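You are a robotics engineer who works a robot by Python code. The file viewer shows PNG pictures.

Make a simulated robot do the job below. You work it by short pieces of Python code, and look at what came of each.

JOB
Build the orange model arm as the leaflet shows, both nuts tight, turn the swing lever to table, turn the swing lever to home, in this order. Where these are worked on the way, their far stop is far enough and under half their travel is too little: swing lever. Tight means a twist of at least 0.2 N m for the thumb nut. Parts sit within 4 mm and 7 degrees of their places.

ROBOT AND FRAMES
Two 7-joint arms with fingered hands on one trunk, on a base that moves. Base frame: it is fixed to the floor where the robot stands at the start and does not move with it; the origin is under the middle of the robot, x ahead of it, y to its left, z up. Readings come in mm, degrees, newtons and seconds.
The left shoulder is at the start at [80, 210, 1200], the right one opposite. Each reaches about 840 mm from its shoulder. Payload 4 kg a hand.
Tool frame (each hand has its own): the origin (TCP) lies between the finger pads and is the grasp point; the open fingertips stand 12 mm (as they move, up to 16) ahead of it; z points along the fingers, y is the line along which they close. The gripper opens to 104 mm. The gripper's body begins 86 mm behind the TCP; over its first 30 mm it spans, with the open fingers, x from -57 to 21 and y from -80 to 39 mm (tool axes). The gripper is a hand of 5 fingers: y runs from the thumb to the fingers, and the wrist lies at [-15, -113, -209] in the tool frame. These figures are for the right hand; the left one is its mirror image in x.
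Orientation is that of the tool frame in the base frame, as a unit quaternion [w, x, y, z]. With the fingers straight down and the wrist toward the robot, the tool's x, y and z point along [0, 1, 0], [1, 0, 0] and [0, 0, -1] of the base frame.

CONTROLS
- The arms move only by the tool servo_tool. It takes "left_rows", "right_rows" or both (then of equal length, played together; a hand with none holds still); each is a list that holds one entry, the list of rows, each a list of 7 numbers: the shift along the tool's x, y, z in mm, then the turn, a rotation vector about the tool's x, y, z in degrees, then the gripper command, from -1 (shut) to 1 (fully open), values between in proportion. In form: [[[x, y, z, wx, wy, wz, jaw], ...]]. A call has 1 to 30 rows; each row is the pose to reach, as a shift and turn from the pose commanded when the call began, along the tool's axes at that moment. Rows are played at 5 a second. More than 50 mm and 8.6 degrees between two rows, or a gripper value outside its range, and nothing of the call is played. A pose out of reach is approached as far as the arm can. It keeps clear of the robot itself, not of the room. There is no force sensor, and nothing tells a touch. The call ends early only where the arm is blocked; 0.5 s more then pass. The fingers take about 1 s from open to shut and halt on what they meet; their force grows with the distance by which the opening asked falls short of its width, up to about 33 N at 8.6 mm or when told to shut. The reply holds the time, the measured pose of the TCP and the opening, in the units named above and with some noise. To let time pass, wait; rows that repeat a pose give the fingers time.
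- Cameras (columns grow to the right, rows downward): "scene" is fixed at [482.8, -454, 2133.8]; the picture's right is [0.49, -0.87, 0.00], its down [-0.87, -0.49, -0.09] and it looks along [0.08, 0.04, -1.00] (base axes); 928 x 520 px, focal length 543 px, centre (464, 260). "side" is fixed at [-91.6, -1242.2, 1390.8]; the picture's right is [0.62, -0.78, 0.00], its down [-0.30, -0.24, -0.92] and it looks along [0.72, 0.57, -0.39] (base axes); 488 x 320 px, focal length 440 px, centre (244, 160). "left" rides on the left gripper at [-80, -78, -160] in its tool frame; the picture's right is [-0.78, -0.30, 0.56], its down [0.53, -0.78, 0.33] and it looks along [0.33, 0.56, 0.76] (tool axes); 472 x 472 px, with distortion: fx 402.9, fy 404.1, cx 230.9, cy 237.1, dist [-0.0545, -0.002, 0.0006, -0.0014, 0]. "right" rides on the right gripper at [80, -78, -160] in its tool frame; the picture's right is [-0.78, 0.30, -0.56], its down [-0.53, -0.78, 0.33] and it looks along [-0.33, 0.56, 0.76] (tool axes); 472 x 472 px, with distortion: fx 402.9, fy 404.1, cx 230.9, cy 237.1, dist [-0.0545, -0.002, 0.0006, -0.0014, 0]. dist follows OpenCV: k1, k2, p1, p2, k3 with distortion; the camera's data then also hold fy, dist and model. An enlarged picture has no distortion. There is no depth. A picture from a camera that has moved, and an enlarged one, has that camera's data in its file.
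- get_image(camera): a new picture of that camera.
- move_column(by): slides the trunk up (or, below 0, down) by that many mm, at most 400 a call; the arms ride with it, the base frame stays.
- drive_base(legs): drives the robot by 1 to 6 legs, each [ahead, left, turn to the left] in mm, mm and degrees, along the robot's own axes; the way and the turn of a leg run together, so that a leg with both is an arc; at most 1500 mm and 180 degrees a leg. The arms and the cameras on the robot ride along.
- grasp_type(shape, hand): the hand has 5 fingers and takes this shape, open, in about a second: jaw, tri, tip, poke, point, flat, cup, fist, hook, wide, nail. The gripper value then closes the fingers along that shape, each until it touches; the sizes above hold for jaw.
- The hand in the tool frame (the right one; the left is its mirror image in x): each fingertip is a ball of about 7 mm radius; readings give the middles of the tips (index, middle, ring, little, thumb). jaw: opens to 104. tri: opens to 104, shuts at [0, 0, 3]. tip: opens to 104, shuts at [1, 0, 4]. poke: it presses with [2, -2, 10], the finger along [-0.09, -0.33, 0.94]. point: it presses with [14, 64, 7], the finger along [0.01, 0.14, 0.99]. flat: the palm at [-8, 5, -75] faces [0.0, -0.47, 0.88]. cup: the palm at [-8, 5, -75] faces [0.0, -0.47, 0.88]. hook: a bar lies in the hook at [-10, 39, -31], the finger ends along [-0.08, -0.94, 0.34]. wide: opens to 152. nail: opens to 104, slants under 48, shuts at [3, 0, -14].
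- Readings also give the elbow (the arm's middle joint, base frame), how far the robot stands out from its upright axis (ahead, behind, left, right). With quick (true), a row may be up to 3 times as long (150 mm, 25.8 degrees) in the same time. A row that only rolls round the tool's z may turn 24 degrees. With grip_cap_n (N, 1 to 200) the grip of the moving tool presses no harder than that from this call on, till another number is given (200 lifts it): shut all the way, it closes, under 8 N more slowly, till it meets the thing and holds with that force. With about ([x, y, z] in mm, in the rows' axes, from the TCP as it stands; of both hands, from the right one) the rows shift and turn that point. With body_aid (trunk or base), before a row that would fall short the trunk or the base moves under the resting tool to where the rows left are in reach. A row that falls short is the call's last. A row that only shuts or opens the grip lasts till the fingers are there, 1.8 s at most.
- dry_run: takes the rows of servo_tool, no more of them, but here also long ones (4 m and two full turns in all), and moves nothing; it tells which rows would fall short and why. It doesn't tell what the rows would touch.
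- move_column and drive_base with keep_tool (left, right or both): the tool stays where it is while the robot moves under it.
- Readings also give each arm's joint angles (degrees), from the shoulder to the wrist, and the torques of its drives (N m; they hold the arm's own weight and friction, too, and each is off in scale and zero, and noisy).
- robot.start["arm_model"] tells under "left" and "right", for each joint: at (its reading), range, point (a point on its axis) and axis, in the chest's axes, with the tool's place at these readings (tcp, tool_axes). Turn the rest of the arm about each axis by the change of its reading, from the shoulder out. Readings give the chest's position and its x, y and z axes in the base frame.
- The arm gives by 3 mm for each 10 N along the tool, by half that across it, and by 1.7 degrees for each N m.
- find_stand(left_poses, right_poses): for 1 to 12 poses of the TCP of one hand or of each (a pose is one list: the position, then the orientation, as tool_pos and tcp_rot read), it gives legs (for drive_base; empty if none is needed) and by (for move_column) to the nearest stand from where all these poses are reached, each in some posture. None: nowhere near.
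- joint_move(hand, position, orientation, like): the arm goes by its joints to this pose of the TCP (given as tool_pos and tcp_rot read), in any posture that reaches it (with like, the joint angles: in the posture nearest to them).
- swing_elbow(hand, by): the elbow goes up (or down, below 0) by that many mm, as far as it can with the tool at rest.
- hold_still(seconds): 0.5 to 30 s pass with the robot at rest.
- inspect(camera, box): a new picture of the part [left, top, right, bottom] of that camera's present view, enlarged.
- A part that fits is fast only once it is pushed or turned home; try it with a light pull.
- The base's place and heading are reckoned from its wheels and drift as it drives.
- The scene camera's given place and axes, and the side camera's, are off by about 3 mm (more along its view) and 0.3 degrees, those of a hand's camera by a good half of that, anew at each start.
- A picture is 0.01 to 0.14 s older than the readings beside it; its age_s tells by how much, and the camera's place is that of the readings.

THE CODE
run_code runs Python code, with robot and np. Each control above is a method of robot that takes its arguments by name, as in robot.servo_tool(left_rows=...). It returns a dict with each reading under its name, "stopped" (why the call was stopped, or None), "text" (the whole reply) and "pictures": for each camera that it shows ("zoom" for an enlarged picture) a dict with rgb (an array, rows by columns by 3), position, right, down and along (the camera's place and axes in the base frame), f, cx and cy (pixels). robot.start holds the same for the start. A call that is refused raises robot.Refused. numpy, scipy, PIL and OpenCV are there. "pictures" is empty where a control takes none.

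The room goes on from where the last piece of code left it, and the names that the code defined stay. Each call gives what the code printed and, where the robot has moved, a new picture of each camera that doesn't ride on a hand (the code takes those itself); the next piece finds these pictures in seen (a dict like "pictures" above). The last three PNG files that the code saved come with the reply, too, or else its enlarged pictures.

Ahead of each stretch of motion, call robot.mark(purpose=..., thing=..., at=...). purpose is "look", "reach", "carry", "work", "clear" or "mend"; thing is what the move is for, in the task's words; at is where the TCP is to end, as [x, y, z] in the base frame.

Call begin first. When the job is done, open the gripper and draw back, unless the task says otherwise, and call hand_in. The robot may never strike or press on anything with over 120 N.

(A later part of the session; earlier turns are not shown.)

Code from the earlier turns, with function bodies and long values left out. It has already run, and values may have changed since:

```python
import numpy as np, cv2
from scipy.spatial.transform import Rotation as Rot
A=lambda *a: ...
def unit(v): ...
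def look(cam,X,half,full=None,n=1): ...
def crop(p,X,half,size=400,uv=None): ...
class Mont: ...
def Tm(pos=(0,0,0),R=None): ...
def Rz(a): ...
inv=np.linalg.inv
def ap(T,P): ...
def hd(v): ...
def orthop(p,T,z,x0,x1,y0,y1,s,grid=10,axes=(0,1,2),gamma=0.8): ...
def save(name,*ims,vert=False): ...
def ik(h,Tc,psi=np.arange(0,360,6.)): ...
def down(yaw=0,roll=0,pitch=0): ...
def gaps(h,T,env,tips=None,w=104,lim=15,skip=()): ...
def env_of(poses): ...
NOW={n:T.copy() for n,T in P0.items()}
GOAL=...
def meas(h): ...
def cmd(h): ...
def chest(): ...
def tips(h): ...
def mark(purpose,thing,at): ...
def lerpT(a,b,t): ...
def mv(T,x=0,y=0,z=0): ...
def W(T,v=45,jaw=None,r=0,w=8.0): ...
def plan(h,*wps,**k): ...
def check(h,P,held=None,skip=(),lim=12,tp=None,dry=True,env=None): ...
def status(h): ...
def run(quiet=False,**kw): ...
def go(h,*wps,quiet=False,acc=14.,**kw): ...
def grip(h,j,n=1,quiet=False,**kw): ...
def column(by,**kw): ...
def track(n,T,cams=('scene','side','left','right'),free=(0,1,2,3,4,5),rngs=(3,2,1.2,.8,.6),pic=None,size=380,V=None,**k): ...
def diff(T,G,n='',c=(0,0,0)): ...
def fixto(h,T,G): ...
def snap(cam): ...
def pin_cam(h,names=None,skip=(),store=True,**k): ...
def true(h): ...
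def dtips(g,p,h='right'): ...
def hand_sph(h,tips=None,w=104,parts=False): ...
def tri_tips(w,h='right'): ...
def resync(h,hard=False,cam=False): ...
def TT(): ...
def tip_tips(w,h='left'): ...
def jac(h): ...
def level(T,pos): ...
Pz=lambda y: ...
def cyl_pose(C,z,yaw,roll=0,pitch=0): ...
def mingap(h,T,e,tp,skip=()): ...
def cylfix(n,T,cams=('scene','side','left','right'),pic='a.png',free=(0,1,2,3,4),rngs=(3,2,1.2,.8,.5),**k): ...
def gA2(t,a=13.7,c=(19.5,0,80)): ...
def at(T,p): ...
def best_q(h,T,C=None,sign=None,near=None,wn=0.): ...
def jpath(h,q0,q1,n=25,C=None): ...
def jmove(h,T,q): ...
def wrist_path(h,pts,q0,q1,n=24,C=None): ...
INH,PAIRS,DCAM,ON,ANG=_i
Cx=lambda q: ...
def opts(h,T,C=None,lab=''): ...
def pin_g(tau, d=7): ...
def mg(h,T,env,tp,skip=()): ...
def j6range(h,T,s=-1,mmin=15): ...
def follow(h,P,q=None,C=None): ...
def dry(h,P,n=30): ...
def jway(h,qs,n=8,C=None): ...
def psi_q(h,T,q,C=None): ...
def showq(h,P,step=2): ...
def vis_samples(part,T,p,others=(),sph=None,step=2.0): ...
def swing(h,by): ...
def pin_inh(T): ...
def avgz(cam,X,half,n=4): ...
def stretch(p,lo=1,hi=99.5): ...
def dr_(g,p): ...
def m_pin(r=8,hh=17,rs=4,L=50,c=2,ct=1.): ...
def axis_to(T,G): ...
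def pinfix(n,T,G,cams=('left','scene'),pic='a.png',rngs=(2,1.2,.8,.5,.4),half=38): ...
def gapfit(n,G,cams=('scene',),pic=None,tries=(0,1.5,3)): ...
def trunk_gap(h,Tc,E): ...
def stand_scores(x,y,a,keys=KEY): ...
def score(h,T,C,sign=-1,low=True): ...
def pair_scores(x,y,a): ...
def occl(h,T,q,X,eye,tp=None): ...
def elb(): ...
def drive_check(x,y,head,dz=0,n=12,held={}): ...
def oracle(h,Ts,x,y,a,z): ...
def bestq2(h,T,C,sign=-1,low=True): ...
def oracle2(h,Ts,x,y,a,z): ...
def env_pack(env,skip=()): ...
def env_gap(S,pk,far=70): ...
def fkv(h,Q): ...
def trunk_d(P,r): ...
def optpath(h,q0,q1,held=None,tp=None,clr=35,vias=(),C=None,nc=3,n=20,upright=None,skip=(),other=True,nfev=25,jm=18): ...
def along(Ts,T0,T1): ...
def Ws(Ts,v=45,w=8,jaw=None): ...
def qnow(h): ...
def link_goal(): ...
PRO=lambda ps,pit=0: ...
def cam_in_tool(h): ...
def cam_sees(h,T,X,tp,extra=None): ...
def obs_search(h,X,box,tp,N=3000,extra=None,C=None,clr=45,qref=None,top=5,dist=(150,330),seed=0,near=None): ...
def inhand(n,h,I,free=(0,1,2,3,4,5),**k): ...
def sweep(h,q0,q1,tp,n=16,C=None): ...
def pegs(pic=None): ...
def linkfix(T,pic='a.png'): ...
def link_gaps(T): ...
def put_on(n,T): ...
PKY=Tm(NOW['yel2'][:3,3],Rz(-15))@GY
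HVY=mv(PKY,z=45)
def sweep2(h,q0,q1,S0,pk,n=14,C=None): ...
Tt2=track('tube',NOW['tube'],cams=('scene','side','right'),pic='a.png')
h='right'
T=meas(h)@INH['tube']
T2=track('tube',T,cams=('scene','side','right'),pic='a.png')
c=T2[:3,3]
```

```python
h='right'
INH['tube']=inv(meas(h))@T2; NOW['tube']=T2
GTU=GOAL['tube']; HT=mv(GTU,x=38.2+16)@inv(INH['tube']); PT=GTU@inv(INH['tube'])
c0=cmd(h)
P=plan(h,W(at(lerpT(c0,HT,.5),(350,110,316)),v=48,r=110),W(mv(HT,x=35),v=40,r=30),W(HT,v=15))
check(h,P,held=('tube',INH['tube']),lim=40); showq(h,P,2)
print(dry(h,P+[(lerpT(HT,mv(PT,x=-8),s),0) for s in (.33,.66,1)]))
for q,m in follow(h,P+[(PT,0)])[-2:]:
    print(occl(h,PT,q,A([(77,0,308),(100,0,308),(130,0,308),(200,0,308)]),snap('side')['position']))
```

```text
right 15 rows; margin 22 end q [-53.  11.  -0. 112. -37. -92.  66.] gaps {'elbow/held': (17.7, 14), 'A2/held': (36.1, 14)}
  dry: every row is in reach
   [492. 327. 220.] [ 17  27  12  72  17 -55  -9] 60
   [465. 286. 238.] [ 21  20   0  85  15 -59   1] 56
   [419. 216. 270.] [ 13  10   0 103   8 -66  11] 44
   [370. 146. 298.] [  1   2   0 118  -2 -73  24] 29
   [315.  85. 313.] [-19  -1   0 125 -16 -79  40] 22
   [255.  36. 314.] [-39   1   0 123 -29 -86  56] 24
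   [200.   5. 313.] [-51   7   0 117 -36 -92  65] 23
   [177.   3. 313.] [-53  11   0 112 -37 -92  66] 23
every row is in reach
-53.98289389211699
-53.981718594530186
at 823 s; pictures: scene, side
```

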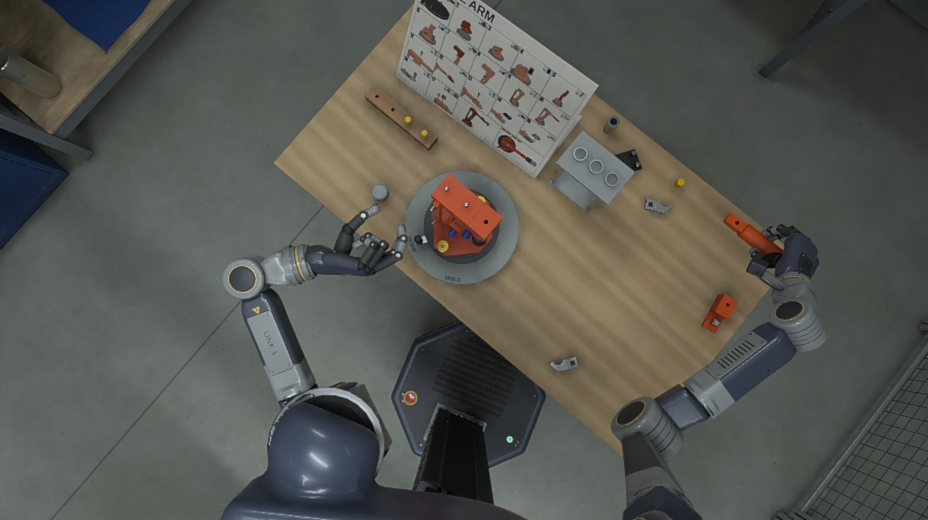

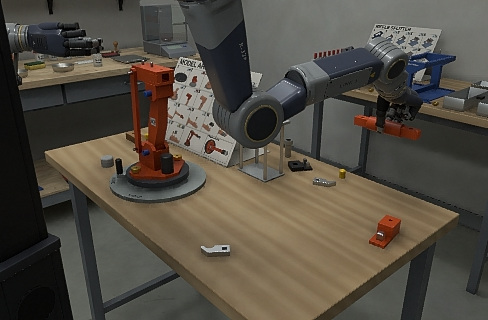

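```python
pin_cam('left',store=False,skip=('tube',))
Te=track('elbow',NOW['elbow'],cams=('scene','side','left'),pic='a.png'); diff(Te,NOW['elbow'],c=(35,0,40.7))
X=ap(Te,(34.8,0,40.7)); p=avgz('side',X,35,6)
g=orthop(p,Te,34.8,-30,30,15,65,10,grid=5,axes=(1,2,0)); save('b.png',g)
P=plan(h,W(at(lerpT(c0,HT,.5),(300,170,316)),v=48,r=130),W(mv(HT,x=30,y=10),v=40,r=30),W(HT,v=15))
check(h,P,held=('tube',INH['tube']),lim=40); showq(h,P,2)
```

```text
left sees ['elbow', 'link', 'blue1', 'A2', 'jawR'] n 887 med 0.21 in 0.71 delta [ 0.78 -0.9   0.07  0.18  0.24 -0.13] sd [0.41 0.7  0.15 0.12 0.12 0.11]
  used [ 0.97 -0.79  0.05  0.04  0.1  -0.07] hand shift [ 1.13 -0.79  0.16]
elbow ['scene', 'side', 'left'] fit: n [621, 758, 533] med 0.19 in 0.73 moved [-0.33  0.    0.17  0.18  0.13 -0.12] sd [0.05 0.05 0.04 0.07 0.05 0.06] 
 off [-0.28 -0.18  0.06] turn [ 0.18  0.13 -0.12]
right 15 rows; margin 23 end q [-53.  11.  -0. 112. -37. -92.  66.] gaps {'elbow/held': (17.7, 14), 'A2/held': (36.1, 14)}
  dry: every row is in reach
   [490. 328. 221.] [ 17  27  12  71  17 -54  -9] 61
   [454. 299. 239.] [ 20  22   0  82  14 -58   2] 57
   [391. 246. 270.] [  9  16   0  97   4 -65  16] 50
   [330. 189. 297.] [ -4  12   0 107  -6 -72  29] 40
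   [278. 129. 312.] [-19   9   0 114 -17 -79  41] 33
   [237.  64. 314.] [-36   7   0 117 -27 -85  53] 30
   [199.  13. 313.] [-50   8   0 116 -35 -91  64] 24
   [177.   3. 313.] [-53  11   0 112 -37 -92  66] 23
at 823 s; pictures: scene, side, a.png, b.png
```

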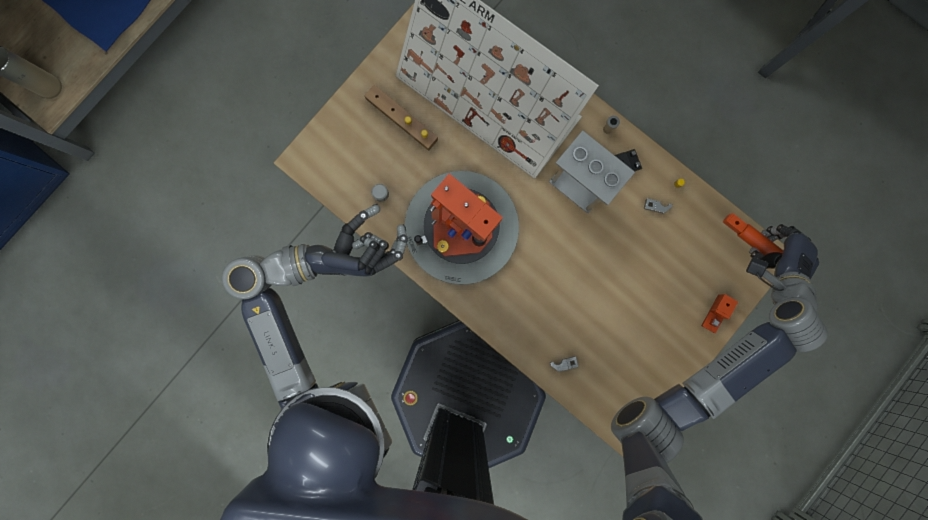

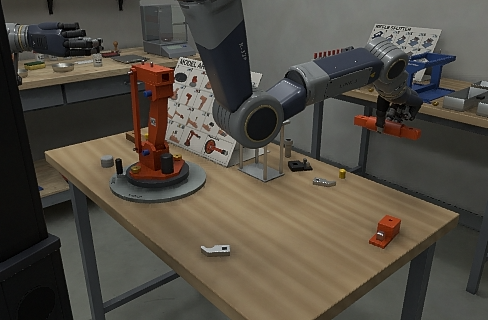

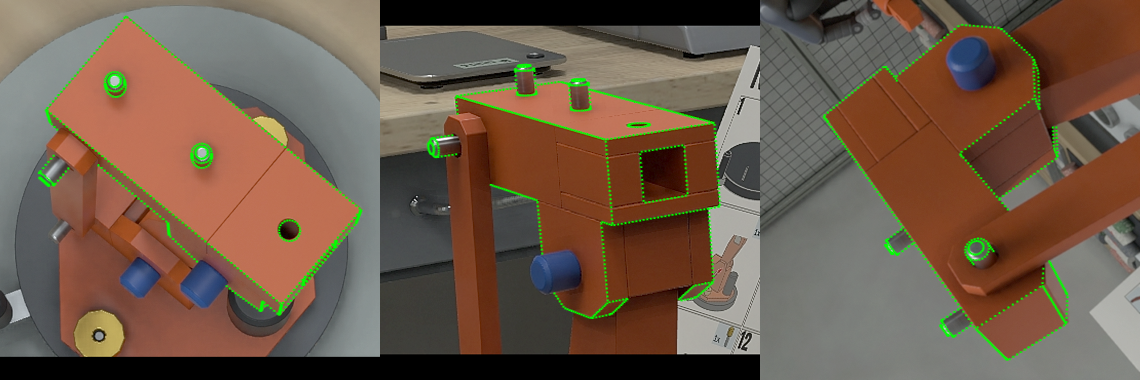

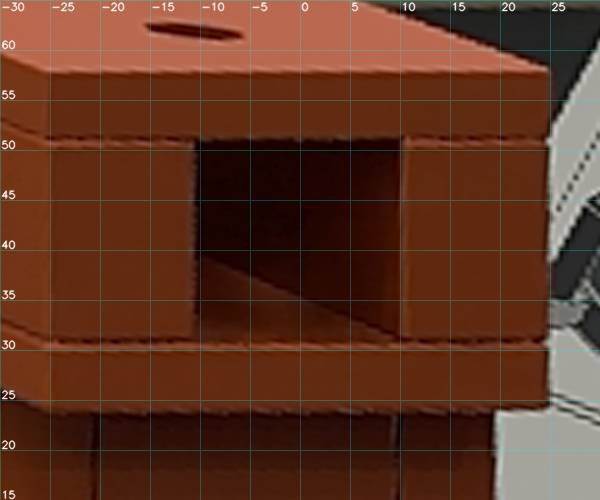

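```python
NOW['elbow']=Te; ON['elbow']=inv(TT())@Te
GTU=GOAL['tube']=Te@Tm((18+63,-.1,40.9)); GTU[:3,:3]=Rz(hd(Te[:3,0])); print(GTU.round(2))
HT=mv(GTU,x=38.2+16)@inv(INH['tube']); PT=GTU@inv(INH['tube'])
P=plan(h,W(at(lerpT(c0,HT,.5),(300,175,316)),v=48,r=130),W(mv(HT,x=30,y=12),v=40,r=30),W(HT,v=15))
print(dry(h,P))
mark('carry','forearm tube',PT)
run(right=P); resync(h)
T=meas(h)@INH['tube']; NOW['tube']=T
pin_cam('right',store=True,skip=('tube',)); pin_cam('left',store=False,skip=('tube',))
T2=track('tube',true(h)@INH['tube'],pic='a.png'); diff(T2,mv(GTU,x=54.2),c=(-82,0,0)); NOW['tube']=T2
```

```text
[[  1.     0.     0.   122.66]
 [ -0.     1.    -0.    -0.15]
 [ -0.     0.     1.   308.9 ]
 [  0.     0.     0.     1.  ]]
every row is in reach
right t 826.6 at [178.37  -0.15 308.32] off [ 1.67 -2.65 -4.45] [-0.01 -0.17  0.17] w 20.5 q [-36.  11. -20. 113. -35. -95.  70.]
right sees ['turn', 'foot', 'base', 'grip', 'elbow', 'motor'] n 882 med 0.18 in 0.84 delta [-0.9  -0.32  0.01  0.03  0.01  0.01] sd [0.16 0.33 0.77 0.08 0.06 0.09]
  used [-0.6  -0.22  0.12  0.    0.02  0.02] hand shift [-0.49 -0.2   0.06]
left sees ['elbow', 'link', 'blue1', 'A2', 'jawR'] n 900 med 0.18 in 0.78 delta [ 1.   -0.87 -1.42  0.03  0.2  -0.1 ] sd [0.43 0.77 0.15 0.12 0.13 0.11]
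  used [ 1.07 -0.89 -1.37 -0.05  0.12 -0.06] hand shift [ 1.3  -0.56 -0.93]
tube ['scene', 'left', 'right'] fit: n [272, 433, 277] med 0.14 in 0.86 moved [0.74 1.05 0.8  0.38 0.3  0.34] sd [0.06 0.07 0.05 0.31 0.05 0.07] 
 off [ 1.7  -2.68 -3.23] turn [0.38 0.15 0.52]
at 827 s; pictures: scene, side, a.png
```

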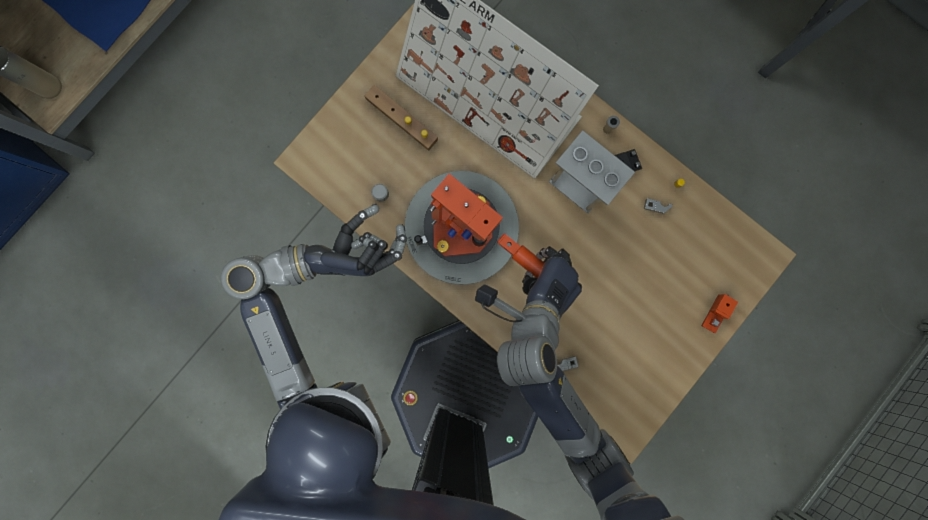

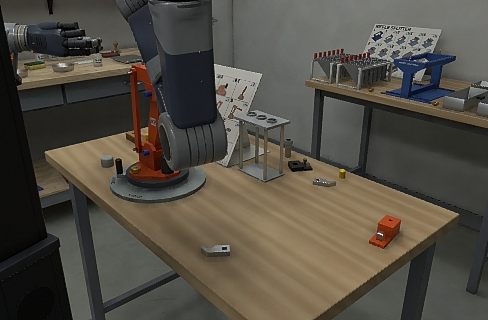

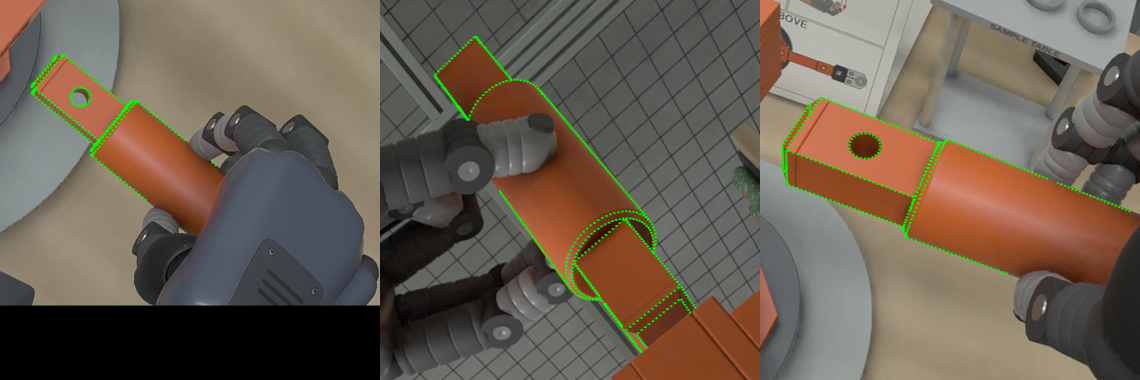

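```python
INH['tube']=inv(true(h))@T2
G1=mv(GTU,x=38.2-1.7+4)
Tg=fixto(h,T2,G1)
go(h,W(Tg,v=8)); resync(h)
def both(n,skip=()):
    pin_cam('right',store=False,skip=(n,)+tuple(skip)); pin_cam('left',store=False,skip=(n,)+tuple(skip))
NOW['tube']=G1; both('tube')
T2=track('tube',true(h)@INH['tube'],pic='a.png'); diff(T2,G1,c=(-82,0,0)); NOW['tube']=T2
```

```text
right t 827.5 at [162.45   2.62 314.68] off [-0.14  0.73  2.44] [ 0.35 -0.09 -0.04] w 20.5 q [-38.  15. -20. 110. -35. -96.  71.]
right sees ['turn', 'elbow', 'base', 'foot', 'motor', 'grip'] n 970 med 0.16 in 0.85 delta [ 0.46 -0.69  0.02 -0.    0.06  0.08] sd [0.17 0.26 0.67 0.07 0.05 0.12]
  used [ 0.49 -0.6  -0.23 -0.04  0.03  0.02] hand shift [ 0.62 -0.41 -0.25]
left sees ['elbow', 'link', 'blue1', 'A2', 'jawR'] n 904 med 0.18 in 0.77 delta [ 1.08 -0.7  -1.3   0.04  0.21 -0.1 ] sd [0.41 0.74 0.15 0.12 0.13 0.11]
  used [ 1.1  -0.81 -1.24 -0.04  0.12 -0.06] hand shift [ 1.35 -0.52 -0.83]
tube ['scene', 'left', 'right'] fit: n [297, 343, 278] med 0.13 in 0.83 moved [-1.57  0.8  -0.55 -0.17  0.15  0.05] sd [0.06 0.07 0.06 0.35 0.07 0.08] 
 off [-0.74  1.59  2.06] turn [ 0.19  0.11 -0.02]
at 828 s; pictures: scene, side, a.png
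```

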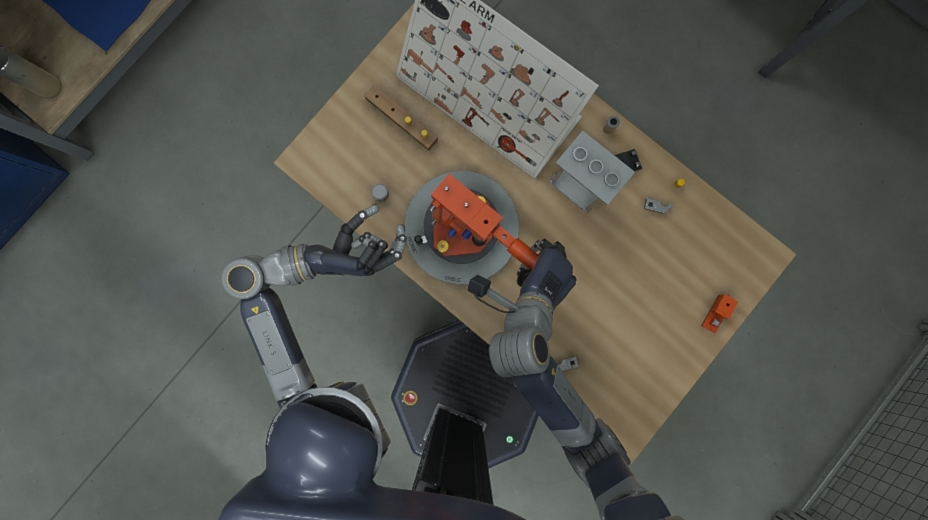

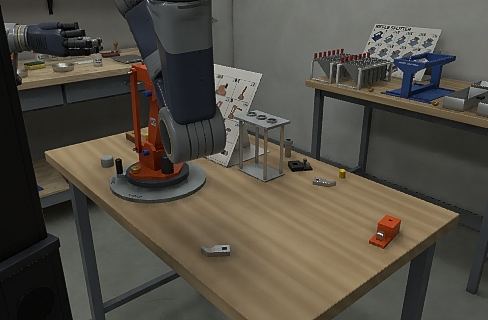

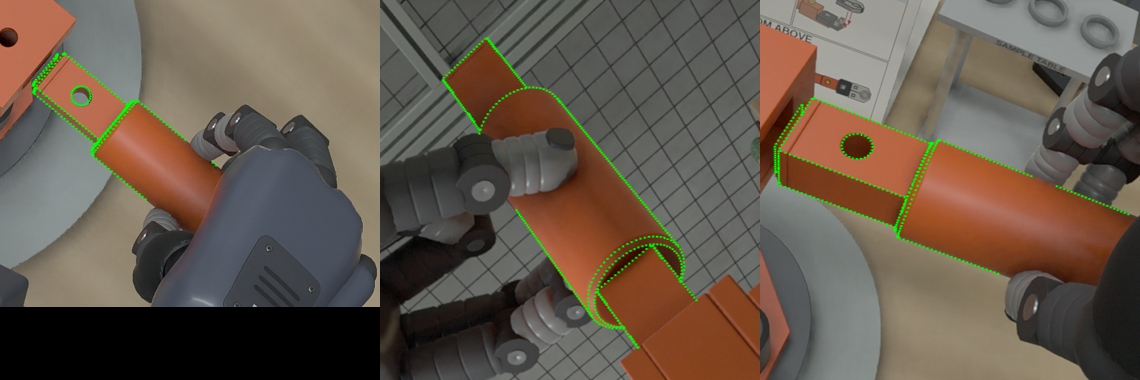

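```python
def stepto(h,T,G,gain=.75,adv=(0,0,0),v=8,**k):
    """move the hand so that the held part T goes toward G (gain), plus a plain advance"""
    Tn=mv(lerpT(T,G,gain),*adv); return go(h,W(fixto(h,T,Tn),v=v),**k)
G1b=at(G1,(T2[0,3],G1[1,3],G1[2,3]))
stepto(h,T2,G1b,.8,(-2.5,0,0)); resync(h)
NOW['tube']=mv(G1b,x=-2.5); both('tube')
T2=track('tube',NOW['tube'],pic='a.png'); diff(T2,GTU,c=(-82,0,0)); NOW['tube']=T2
```

```text
right t 828.1 at [160.18   2.81 312.39] off [0.17 1.76 0.18] [0.44 0.   0.13] w 20.5 q [-38.  15. -20. 109. -35. -96.  71.]
right sees ['turn', 'base', 'elbow', 'foot', 'motor', 'grip', 'jawR'] n 1068 med 0.18 in 0.85 delta [ 0.36 -0.36 -0.35 -0.    0.02  0.01] sd [0.12 0.27 0.65 0.06 0.05 0.05]
  used [ 0.37 -0.35 -0.31 -0.02  0.01  0.  ] hand shift [ 0.4  -0.26 -0.28]
left sees ['elbow', 'link', 'blue1', 'A2', 'jawR'] n 901 med 0.19 in 0.78 delta [ 1.11 -0.79 -1.36  0.04  0.23 -0.12] sd [0.41 0.73 0.15 0.12 0.12 0.1 ]
  used [ 1.15 -0.89 -1.3  -0.04  0.13 -0.07] hand shift [ 1.4  -0.57 -0.85]
tube ['scene', 'left', 'right'] fit: n [278, 345, 283] med 0.12 in 0.86 moved [ 0.11  0.27 -0.5   0.2   0.08  0.07] sd [0.05 0.07 0.06 0.33 0.06 0.07] 
 off [37.37  0.16 -0.38] turn [0.2  0.08 0.07]
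at 828 s; pictures: scene, side, a.png
```

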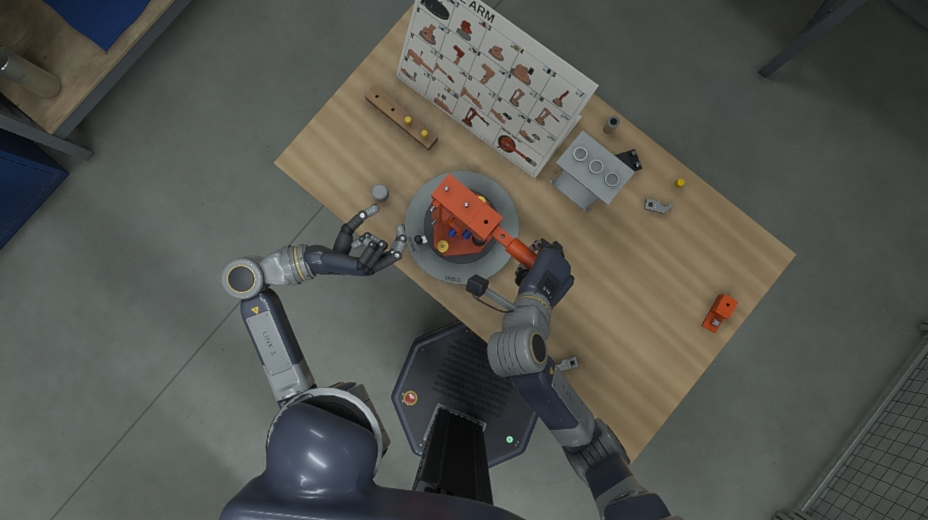

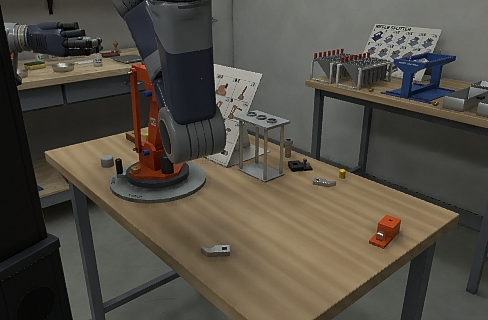

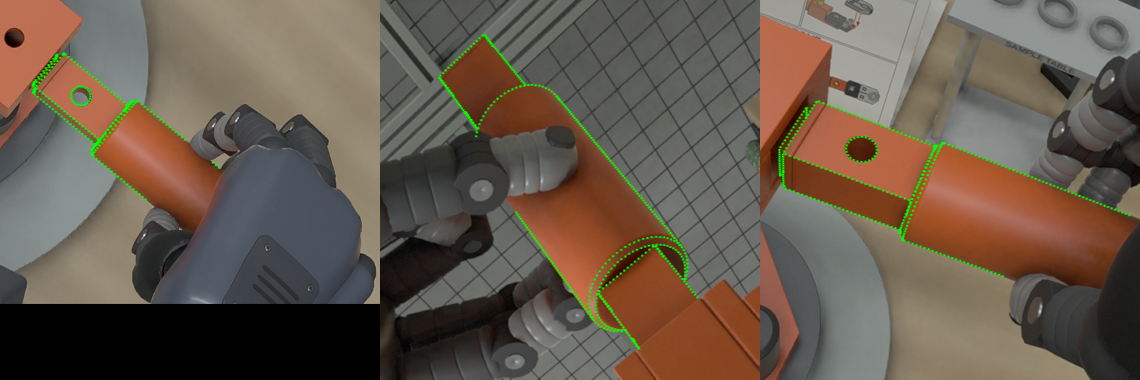

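```python
INH['tube']=inv(true(h))@T2
mark('work','forearm tube',PT)
go(h,W(mv(cmd(h),x=-16,z=.2),v=5))
NOW['tube']=mv(T2,x=-16); both('tube')
T2=track('tube',NOW['tube'],pic='a.png'); diff(T2,GTU,c=(-82,0,0)); NOW['tube']=T2
Te2=track('elbow',NOW['elbow'],cams=('scene',),free=(0,1,5)); diff(Te2,Te)
```

```text
right t 829.4 at [145.25   1.59 312.9 ] off [ 1.17 -0.05  0.43] [ 0.31  0.01 -0.06] w 20.5 q [-39.  18. -20. 106. -34. -97.  73.]
right sees ['elbow', 'turn', 'base', 'motor', 'foot', 'grip', 'jawR', 'A2'] n 1129 med 0.19 in 0.80 delta [ 0.93 -0.73  1.69  0.03  0.4  -0.06] sd [0.13 0.26 0.59 0.05 0.05 0.05]
  used [ 0.85 -0.23  0.33  0.02  0.23 -0.06] hand shift [ 1.66 -0.39  0.03]
left sees ['elbow', 'link', 'blue1', 'A2', 'jawR'] n 917 med 0.22 in 0.70 delta [ 2.26 -0.16 -1.51 -0.02  0.22  0.  ] sd [0.46 0.74 0.18 0.14 0.14 0.11]
  used [ 1.92 -0.8  -1.37 -0.03  0.16 -0.03] hand shift [ 2.4  -0.64 -0.9 ]
tube ['scene', 'left', 'right'] fit: n [184, 313, 207] med 0.13 in 0.84 moved [ 1.6  -0.64  1.6   0.24 -0.44 -0.2 ] sd [0.08 0.08 0.06 0.38 0.07 0.09] 
 off [22.98 -0.19  0.59] turn [ 0.44 -0.36 -0.13]
elbow ['scene'] fit: n [571] med 0.16 in 0.80 moved [-0.97 -0.05 -0.25] sd [0.07 0.05 0.08] 
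 off [-0.93 -0.17  0.  ] turn [-0.    0.   -0.25]
at 829 s; pictures: scene, side, a.png
```

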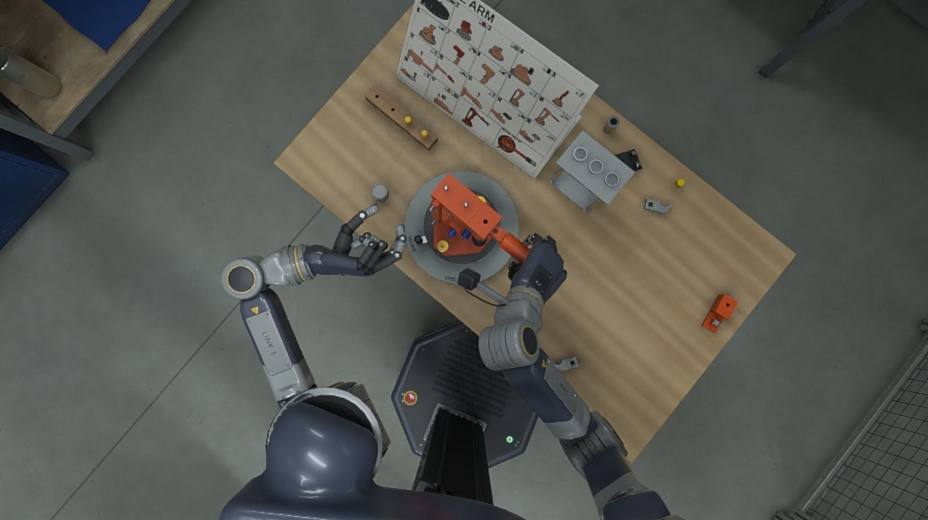

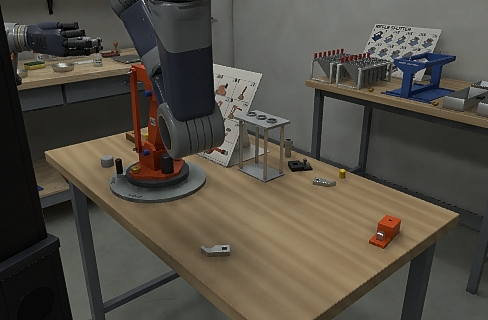

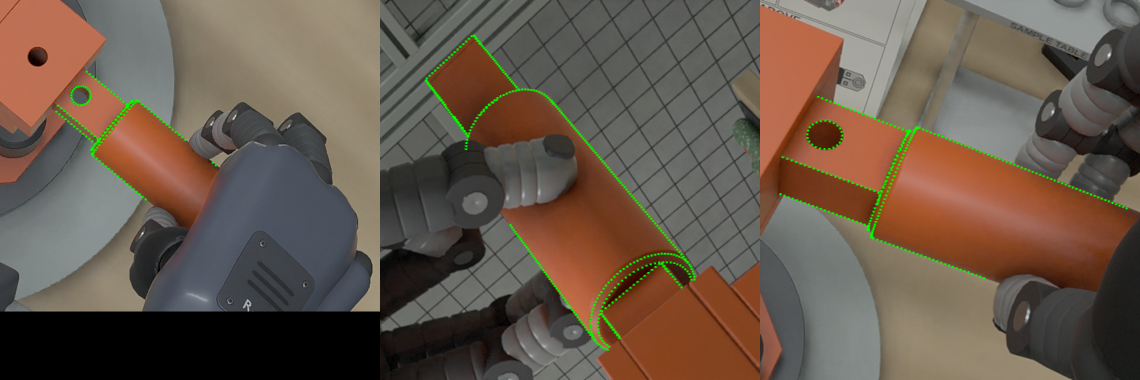

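```python
go(h,W(mv(cmd(h),x=-21,z=-.5),v=6),W(mv(cmd(h),x=-28,z=-.6),v=3))
Te2=track('elbow',Te2,cams=('scene',),free=(0,1,5)); diff(Te2,Te); NOW['elbow']=Te2
NOW['tube']=Te2@Tm((81,0,40.9)); both('tube')
T2=track('tube',NOW['tube'],pic='a.png'); diff(T2,Te2@Tm((81,0,40.9)),c=(-63,0,0)); NOW['tube']=T2
X=ap(Te2,(28,0,50)); Mont([crop(avgz(c,X,35,3),X,32,450) for c in ('scene','left','right')],3,'b.png',lambda g,p:None,.7)
```

```text
right t 831.0 at [118.27   1.82 312.52] off [2.19 0.18 0.65] [-0.02  0.15 -0.  ] w 20.9 q [-41.  22. -20. 100. -33. -97.  75.]
elbow ['scene'] fit: n [565] med 0.16 in 0.77 moved [-1.62 -0.07  0.18] sd [0.07 0.06 0.09] 
 off [-2.57 -0.15  0.  ] turn [-0.    0.   -0.07]
right sees ['base', 'elbow', 'motor', 'turn', 'blue1', 'foot', 'A2', 'jawR'] n 1149 med 0.17 in 0.82 delta [ 0.96 -0.77  0.15 -0.    0.09 -0.12] sd [0.13 0.2  0.64 0.05 0.05 0.1 ]
  used [ 0.88 -0.65 -0.18 -0.03  0.03 -0.07] hand shift [ 0.94 -0.61 -0.19]
left sees ['elbow', 'link', 'blue1', 'A2', 'jawR'] n 659 med 0.22 in 0.74 delta [ 0.81 -0.6  -1.42  0.37  0.56 -0.37] sd [0.58 0.94 0.2  0.17 0.19 0.15]
  used [ 0.97 -1.06 -1.28 -0.02  0.16 -0.08] hand shift [ 1.29 -0.81 -0.85]
tube ['scene', 'left', 'right'] fit: n [92, 186, 94] med 0.18 in 0.81 moved [-2.25 -0.68  0.65 -1.55  0.54 -0.75] sd [0.13 0.12 0.12 1.45 0.22 0.16] 
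 off [-2.24  0.15  1.23] turn [-1.55  0.54 -0.75]
at 831 s; pictures: scene, side, a.png, b.png
```

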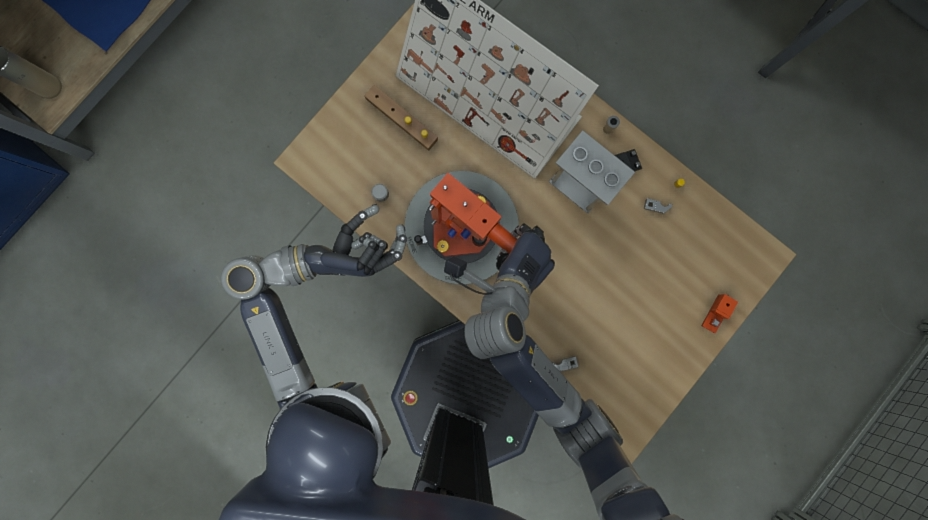

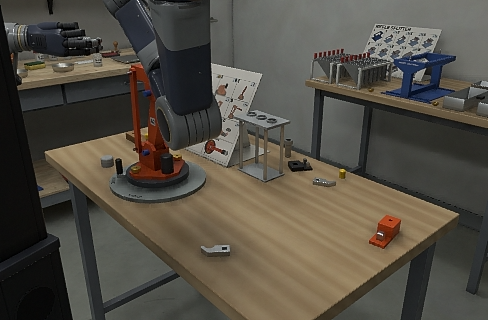

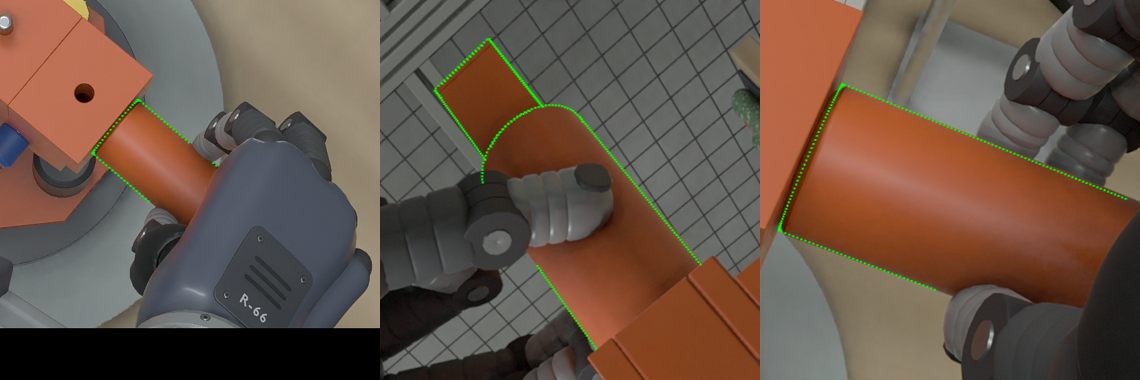

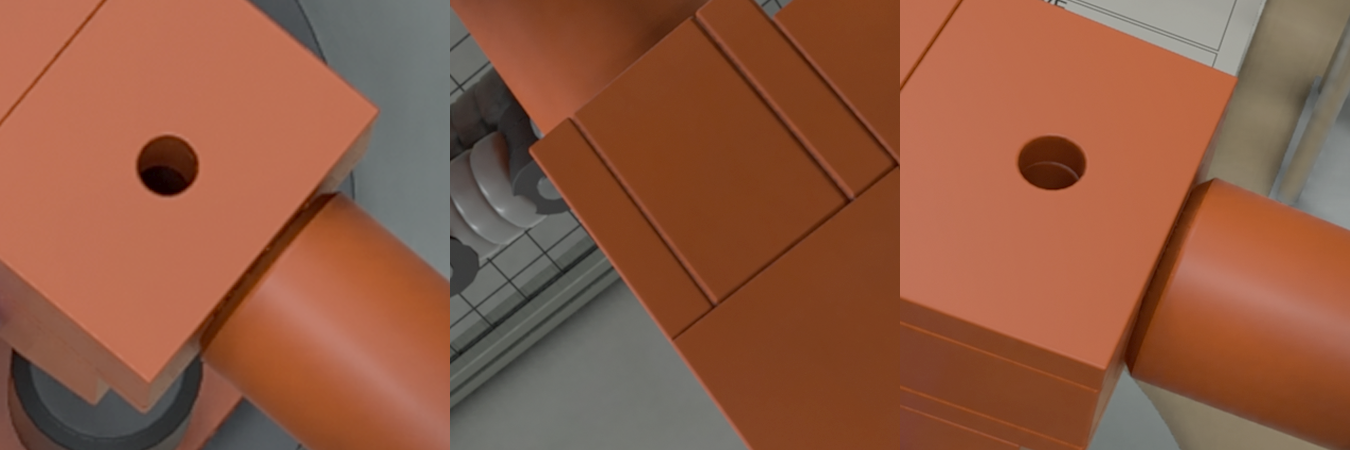

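```python
print(PKY.round(2)); print(HVY[:3,3]); print(tip_tips(16,'left'))
Chi=chest(); Clo=Tm((0,0,-200))@Chi
def bq(h,T,C,sign,s2=1):
    Tc=inv(C)@T; r=ik(h,Tc,np.arange(0,360,4.))
    if r is None: return -99,None
    Q,m,E=r; tg=trunk_gap(h,Tc,E); s=np.where((E[:,2]<-60)&(Q[:,5]*sign>12)&(Q[:,1]*s2>5),np.minimum(np.minimum(m,tg/2+10),Q[:,3]-8),-99); i=s.argmax(); return s[i],Q[i]
def pinpose(top,yaw,roll,pitch,d=6): return Tm(top,down(yaw,roll,pitch))@Tm((0,0,-3))@Tm()+np.pad(A(0,0,-d)[:,None],((0,1),(3,0)))
tops={'y2':(A(-204.6,110.3,49),Clo),'y1':(A(-254.6,110.5,49),Clo),'p1':(A(60,0,362),Chi),'p2':(A(186,0,362),Chi)}
for sign in (-1,1):
  for roll in (-30,-15,0):
    for pitch in (0,12,25):
        o=[]
        for k,(X,C) in tops.items():
            b=max([(bq('left',pinpose(X,y,roll,pitch),C,sign)[0],y) for y in range(-100,61,10)]); o.append((k,round(b[0]),b[1]))
        print(sign,roll,pitch,o)
```

```text
[[  -0.97    0.26    0.   -204.63]
 [   0.26    0.97    0.    110.28]
 [   0.      0.     -1.     45.85]
 [   0.      0.      0.      1.  ]]
[-204.63  110.28   90.85]
[[ -0.   15.    3.5]
 [  9.   -4.  -44. ]
 [ 25.   -8.  -52. ]
 [ 36.   -9.  -56. ]
 [ -0.  -16.    3. ]]
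-1 -30 0 [('y2', 60, 60), ('y1', 58, 60), ('p1', 45, -40), ('p2', 50, -50)]
-1 -30 12 [('y2', 66, 40), ('y1', 64, 60), ('p1', 42, -40), ('p2', 50, -50)]
-1 -30 25 [('y2', 63, 40), ('y1', 65, 50), ('p1', 40, -50), ('p2', 50, -60)]
-1 -15 0 [('y2', 62, 60), ('y1', 56, 60), ('p1', 47, -40), ('p2', 50, -60)]
-1 -15 12 [('y2', 67, 50), ('y1', 63, 60), ('p1', 45, -60), ('p2', 50, -70)]
-1 -15 25 [('y2', 65, 20), ('y1', 67, 50), ('p1', 41, -60), ('p2', 50, -70)]
-1 0 0 [('y2', 61, 40), ('y1', 52, 40), ('p1', 46, -60), ('p2', 47, -80)]
-1 0 12 [('y2', 68, 50), ('y1', 61, 40), ('p1', 45, -70), ('p2', 48, -80)]
-1 0 25 [('y2', 66, 50), ('y1', 66, 40), ('p1', 41, -70), ('p2', 50, -80)]
1 -30 0 [('y2', 42, 50), ('y1', 38, 60), ('p1', 30, -60), ('p2', 31, -10)]
1 -30 12 [('y2', 38, 10), ('y1', 36, 20), ('p1', 39, -60), ('p2', 39, -80)]
1 -30 25 [('y2', 40, 10), ('y1', 39, 20), ('p1', 46, -60), ('p2', 46, -70)]
1 -15 0 [('y2', 44, 40), ('y1', 43, 50), ('p1', 35, -60), ('p2', 35, -80)]
1 -15 12 [('y2', 42, 0), ('y1', 38, 10), ('p1', 46, -60), ('p2', 46, -80)]
1 -15 25 [('y2', 47, 0), ('y1', 44, 10), ('p1', 45, -70), ('p2', 52, -80)]
1 0 0 [('y2', 38, -20), ('y1', 39, 40), ('p1', 44, -70), ('p2', 45, -90)]
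1 0 12 [('y2', 45, -10), ('y1', 41, 0), ('p1', 45, -70), ('p2', 48, -90)]
1 0 25 [('y2', 50, -10), ('y1', 47, 0), ('p1', 44, -80), ('p2', 51, -80)]
at 831 s; pictures: none, as the robot has not moved
```

```python
put_on('tube',Te@Tm((81,0,40.9))); NOW['elbow']=Te
h='left'; q0=qnow(h); pk=env_pack(env_of(NOW)); S0=hand_sph(h,tips(h))
def sweep3(h,q0,q1,S0,pk,C,n=16):
    Q=q0+(q1-q0)*np.linspace(0,1,n)[:,None]; R,t,P=fkv(h,Q); al=np.linspace(0,1,4)[:,None]
    arm=np.concatenate([(P[:,1,None]*(1-al)+P[:,3,None]*al)[:,2:],(P[:,3,None]*(1-al)+P[:,5,None]*al)[:,1:]],1)
    A_=np.concatenate([np.einsum('nij,kj->nki',R,S0[:,:3])+t[:,None],arm],1); r=np.r_[S0[:,3],58,55,50,45,42]; Wd=ap(C,A_)
    g=env_gap(np.c_[Wd.reshape(-1,3),np.tile(r,n)],pk,far=120).reshape(n,-1).min(1); tg=np.delete(trunk_d(A_,r),len(S0),1).min()
    X=ap(C,t); u=unit(X[-1]-X[0]); v=X-X[0]; s=np.clip(v@u,0,np.linalg.norm(X[-1]-X[0])); dev=np.linalg.norm(v-s[:,None]*u,axis=1).max()
    rot=np.degrees(np.linalg.norm(Rot.from_matrix(np.einsum('nji,njk->nik',R[:-1],R[1:])).as_rotvec(),axis=1).sum())
    return dict(g=g,tg=tg,dev=dev,L=np.linalg.norm(np.diff(X,axis=0),axis=1).sum(),rot=rot,sink=min(X[0,2],X[-1,2])-X[:,2].min(),X=X)
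cands=[]
for yaw in range(-60,61,15):
    T=Tm((-204.6,110.3,46+60+200),down(yaw)); Q,m,E=ik(h,inv(Chi)@T,np.arange(0,360,10.))
    for q,mm_,e in zip(Q,m,E):
        if mm_<25 or q[1]<10 or e[2]>-60 or e[1]<150: continue
        s=sweep3(h,q0,q,S0[::2],pk,Chi)
        cands.append((s['L']+s['rot']*2+max(0,60-s['g'][2:].min())*20+max(0,s['sink']-30)*10,yaw,q.round(),round(mm_),round(s['g'][2:].min()),round(s['tg']),round(s['dev']),round(s['L']),round(s['rot']),round(s['sink'])))
cands.sort(key=lambda c:c[0])
for sg in (1,-1):
    for c in [c for c in cands if c[2][5]*sg>0][:7]: print(round(c[0]),c[1:])
    print()
```

```text
Traceback (most recent call last):
  File "code243", line 14, in <module>
    T=Tm((-204.6,110.3,46+60+200),down(yaw)); Q,m,E=ik(h,inv(Chi)@T,np.arange(0,360,10.))
                                              ^^^^^
TypeError: cannot unpack non-iterable NoneType object
at 831 s; pictures: none, as the robot has not moved
```

```python
cands=[]
for yaw in range(-60,61,15):
    T=Tm((-204.6,110.3,46+60+200),down(yaw)); r=ik(h,inv(Chi)@T,np.arange(0,360,10.))
    if r is None: continue
    for q,mm_,e in zip(*r):
        if mm_<22 or q[1]<10 or e[2]>-60 or e[1]<150: continue
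        s=sweep3(h,q0,q,S0[::2],pk,Chi)
        cands.append((s['L']+s['rot']*2+max(0,60-s['g'][2:].min())*20+max(0,s['sink']-30)*10,yaw,q.round(),round(mm_),round(s['g'][2:].min()),round(s['tg']),round(s['dev']),round(s['L']),round(s['rot']),round(s['sink'])))
cands.sort(key=lambda c:c[0])
for sg in (1,-1):
    for c in [c for c in cands if c[2][5]*sg>0][:7]: print(round(c[0]),c[1:])
    print()
```

```text
2134 (-15, array([ 55.,  76., -86.,  55., -81.,  55., 140.]), 32, 10, 2, 338, 778, 180, 0)
2186 (30, array([  56.,   75.,  -89.,   73., -126.,   55., -143.]), 29, 16, 2, 352, 807, 245, 0)
2240 (-15, array([ 54.,  72., -77.,  55., -90.,  60., 140.]), 32, 1, 2, 308, 720, 172, 0)
2256 (-15, array([ 52.,  67., -67.,  55., -98.,  64., 140.]), 32, -3, 2, 280, 669, 165, 0)
2324 (30, array([  55.,   69.,  -81.,   73., -132.,   60., -147.]), 25, 5, 2, 320, 740, 243, 0)
2338 (45, array([  53.,   75.,  -89.,   74., -135.,   64., -123.]), 29, 7, 2, 352, 806, 233, 0)
2390 (-30, array([ 47.,  70., -65.,  44., -90.,  72., 119.]), 42, -8, 2, 295, 694, 165, 0)

1407 (15, array([ 22.,  44.,   0.,  70.,  15., -79., -23.]), 36, 34, 2, 148, 528, 182, 15)
1412 (0, array([ 32.,  48., -13.,  64.,  32., -80., -35.]), 35, 36, 1, 145, 550, 190, 8)
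1424 (30, array([ 10.,  43.,  15.,  73.,  -3., -78., -12.]), 37, 32, 2, 150, 515, 176, 20)
1468 (45, array([ -9.,  48.,  41.,  74., -28., -73.,  -6.]), 42, 31, 3, 161, 528, 175, 24)
1471 (0, array([ 25.,  47.,   0.,  64.,  24., -82., -39.]), 33, 34, 1, 160, 572, 190, 30)
1487 (15, array([ 14.,  45.,  14.,  70.,   8., -80., -29.]), 35, 33, 2, 167, 559, 183, 31)
1493 (30, array([  2.,  45.,  28.,  73., -10., -77., -18.]), 38, 30, 3, 167, 547, 178, 29)
at 831 s; pictures: none, as the robot has not moved
```

```python
for P_,yaw in [((-204.6,110.3,306),15),((-204.6,110.3,340),15),((-230,80,330),15),((-230,80,330),30),((-215,100,330),30)]:
    T=Tm(P_,down(yaw)); Q,m,E=ik(h,inv(Chi)@T,np.arange(0,360,5.)); o=[]
    for q,mm_,e in zip(Q,m,E):
        if mm_<22 or q[1]<10 or e[2]>-60 or e[1]<150 or q[5]>0: continue
        s=sweep3(h,q0,q,S0[::2],pk,Chi); o.append((s['L']+s['rot']*2+max(0,60-s['g'][1:].min())*20+max(0,s['sink']-30)*10,q,s))
    o.sort(key=lambda c:c[0]); c,q,s=o[0]; print(P_,yaw,q.round(),'dev',round(s['dev']),'L',round(s['L']),'sink',round(s['sink']),s['g'].round().astype(int)); 
print(s['X'].round())
```

```text
(-204.6, 110.3, 306) 15 [ 22.  44.   0.  70.  15. -79. -23.] dev 148 L 528 sink 15 [68 70 76 86 88 55 46 44 43 40 38 35 34 55 61 55]
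(-204.6, 110.3, 340) 15 [ 22.  47.   0.  71.  15. -84. -22.] dev 145 L 531 sink 24 [68 70 79 90 83 53 46 46 45 42 40 42 53 62 53 68]
(-230, 80, 330) 15 [ 31.  45.  -7.  73.  21. -84. -23.] dev 133 L 521 sink 12 [68 71 81 92 86 56 51 52 54 51 54 52 51 73 78 81]
(-230, 80, 330) 30 [ 19.  43.   7.  77.   3. -83. -13.] dev 133 L 504 sink 20 [68 70 77 89 94 63 52 53 53 48 50 51 46 68 65 58]
(-215, 100, 330) 30 [ 12.  45.  14.  75.  -2. -82. -13.] dev 145 L 516 sink 27 [68 68 75 86 93 61 51 51 50 40 43 41 44 62 49 59]
[[ -66. -115.  390.]
 [ -98.  -82.  412.]
 [-137.  -60.  428.]
 [-180.  -45.  436.]
 [-221.  -36.  434.]
 [-258.  -29.  422.]
 [-288.  -20.  403.]
 [-309.   -8.  380.]
 [-320.    8.  356.]
 [-321.   27.  334.]
 [-314.   49.  317.]
 [-300.   70.  307.]
 [-282.   89.  304.]
 [-260.  101.  307.]
 [-237.  106.  317.]
 [-215.  101.  331.]]
at 831 s; pictures: none, as the robot has not moved
```

```python
Tw=track('wrist',NOW['wrist'],cams=('scene','side'),free=(0,1,5),pic='a.png'); diff(Tw,NOW['wrist']); NOW['wrist']=Tw
GOAL['wrist']=NOW['tube']@Tm((63,0,-17.2))
def gW(roll,pitch,x=9,z=19): return Tm((x,0,z),down(0,roll,pitch))@Tm((0,1,-3.5))
for roll in (0,10,15,25):
    for pitch in (0,5,10,15):
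        g=gW(roll,pitch); o=[bq('right',T@g,C,-1) for T,C in((Tw,Clo),(GOAL['wrist'],Chi),(mv(GOAL['wrist'],x=55),Chi))]
        print(roll,pitch,[round(s) for s,q in o],o[0][1].round(),o[2][1].round())
```

```text
wrist ['scene', 'side'] fit: n [482, 477] med 0.11 in 0.86 moved [ 0.03 -0.02 -0.01] sd [0.04 0.05 0.08] 
 off [ 0.04 -0.02  0.  ] turn [ 0.    0.   -0.01]
0 0 [55, 10, 10] [-23.  64.  92.  69. -99. -58.  63.] [  14.   76. -102.  117.   40. -105.  119.]
0 5 [56, 9, 10] [ -26.   61.   89.   68. -102.  -59.   68.] [ -50.   11.   -0.  117.  -40. -105.   48.]
0 10 [56, 12, 13] [ -28.   60.   90.   67. -108.  -58.   75.] [ -53.    8.   -0.  118.  -45. -102.   52.]
0 15 [54, 12, 15] [ -29.   57.   87.   65. -110.  -60.   80.] [-57.   6.  -0. 117. -50. -99.  55.]
10 0 [59, 17, 18] [-29.  55.  87.  78. -81. -56.  61.] [  22.   75. -106.  123.   33.  -97.  124.]
10 5 [60, 16, 16] [-31.  54.  87.  77. -88. -55.  68.] [-10.   6. -39. 123. -31. -99.  57.]
10 10 [60, 17, 16] [-33.  53.  87.  75. -95. -54.  76.] [ 24.   7. -78. 123. -35. -99.  64.]
10 15 [59, 19, 18] [ -35.   52.   88.   72. -103.  -54.   84.] [ 41.   7. -99. 122. -42. -97.  68.]
15 0 [61, 21, 22] [-32.  51.  86.  82. -74. -54.  62.] [  26.   74. -109.  125.   28.  -93.  126.]
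15 5 [60, 19, 19] [-34.  50.  87.  80. -82. -53.  70.] [ 37.   7. -85. 126. -26. -96.  64.]
15 10 [60, 21, 22] [-36.  50.  87.  78. -90. -52.  78.] [  55.    7. -108.  125.  -33.  -93.   68.]
15 15 [59, 21, 22] [-38.  49.  87.  75. -98. -52.  87.] [  67.    8. -125.  124.  -41.  -92.   73.]
25 0 [55, 27, 18] [-38.  46.  90.  88. -63. -48.  63.] [  34.   76. -117.  129.   18.  -82.  135.]
25 5 [54, 27, 18] [-40.  48.  93.  86. -74. -43.  72.] [  29.   75. -120.  129.   12.  -89.  140.]
25 10 [51, 27, 18] [-42.  50.  96.  83. -88. -40.  83.] [  24.   74. -122.  129.    8.  -97.  145.]
25 15 [52, 27, 20] [-43.  49.  95.  80. -99. -41.  94.] [  50.   32. -121.  127.  -27.  -94.  103.]
at 831 s; pictures: a.png
```

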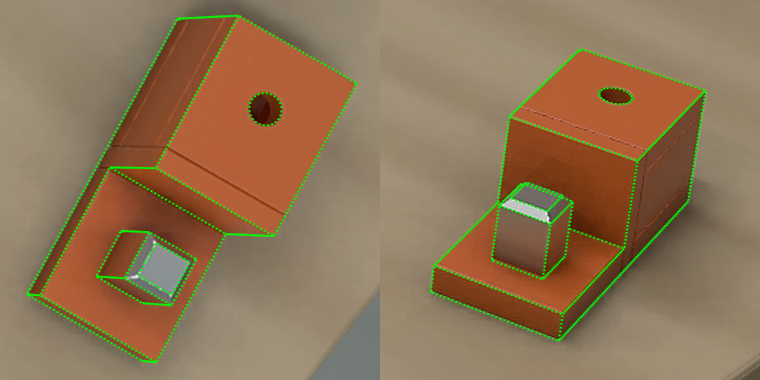

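```python
h='right'; GW=gW(15,8); PKW=Tw@GW; HVW=mv(PKW,z=55)
print(ap(GW,tri_tips(34.6,h))); print(gaps(h,PKW,env_of(NOW),tri_tips(50,h),lim=25))
c0=cmd(h); c1=mv(c0,x=1.5); HVWh=mv(HVW,z=200)
P=plan(h,W(mv(c1,x=8,z=48),v=22,r=25),W(at(lerpT(c1,HVWh,.35),(300,130,365)),v=48,r=110),W(HVWh,v=48))
P=[(T,50) for T,j in P]
check(h,P,tp=lambda j:tri_tips(j,h),lim=40); showq(h,P,2)
```

```text
[[  1.57  25.12  24.12]
 [ 17.93  24.6   19.87]
 [ 47.38 -14.8   65.63]
 [ 59.52 -16.22  68.44]
 [  7.94 -24.12  16.19]]
{'table': (7.7, 'tip'), 'wrist': (6.4, 'f2')}
right 16 rows; margin 13 end q [-14.  30.  35.  85. -57. -84.  76.] gaps {'tube/tip': (7.8, 0), 'elbow/tip': (26.6, 0), 'tube/th': (37.1, 5)}
  dry: every row is in reach
   [117.   2. 318.] [-44  23 -15 100 -35 -97  73] 18
   [136.  10. 358.] [ -49   26   -7  105  -37 -102   66] 13
   [207.  62. 362.] [ -51   23    7  110  -42 -101   61] 14
   [285. 113. 359.] [-52  23  23 112 -47 -98  57] 17
   [367. 154. 344.] [-41  21  25 110 -47 -96  61] 19
   [451. 187. 319.] [-28  20  25 105 -48 -93  67] 22
   [533. 218. 294.] [-23  25  34  95 -54 -87  71] 28
   [581. 236. 279.] [-16  29  36  86 -57 -84  76] 31
at 831 s; pictures: scene, side
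```

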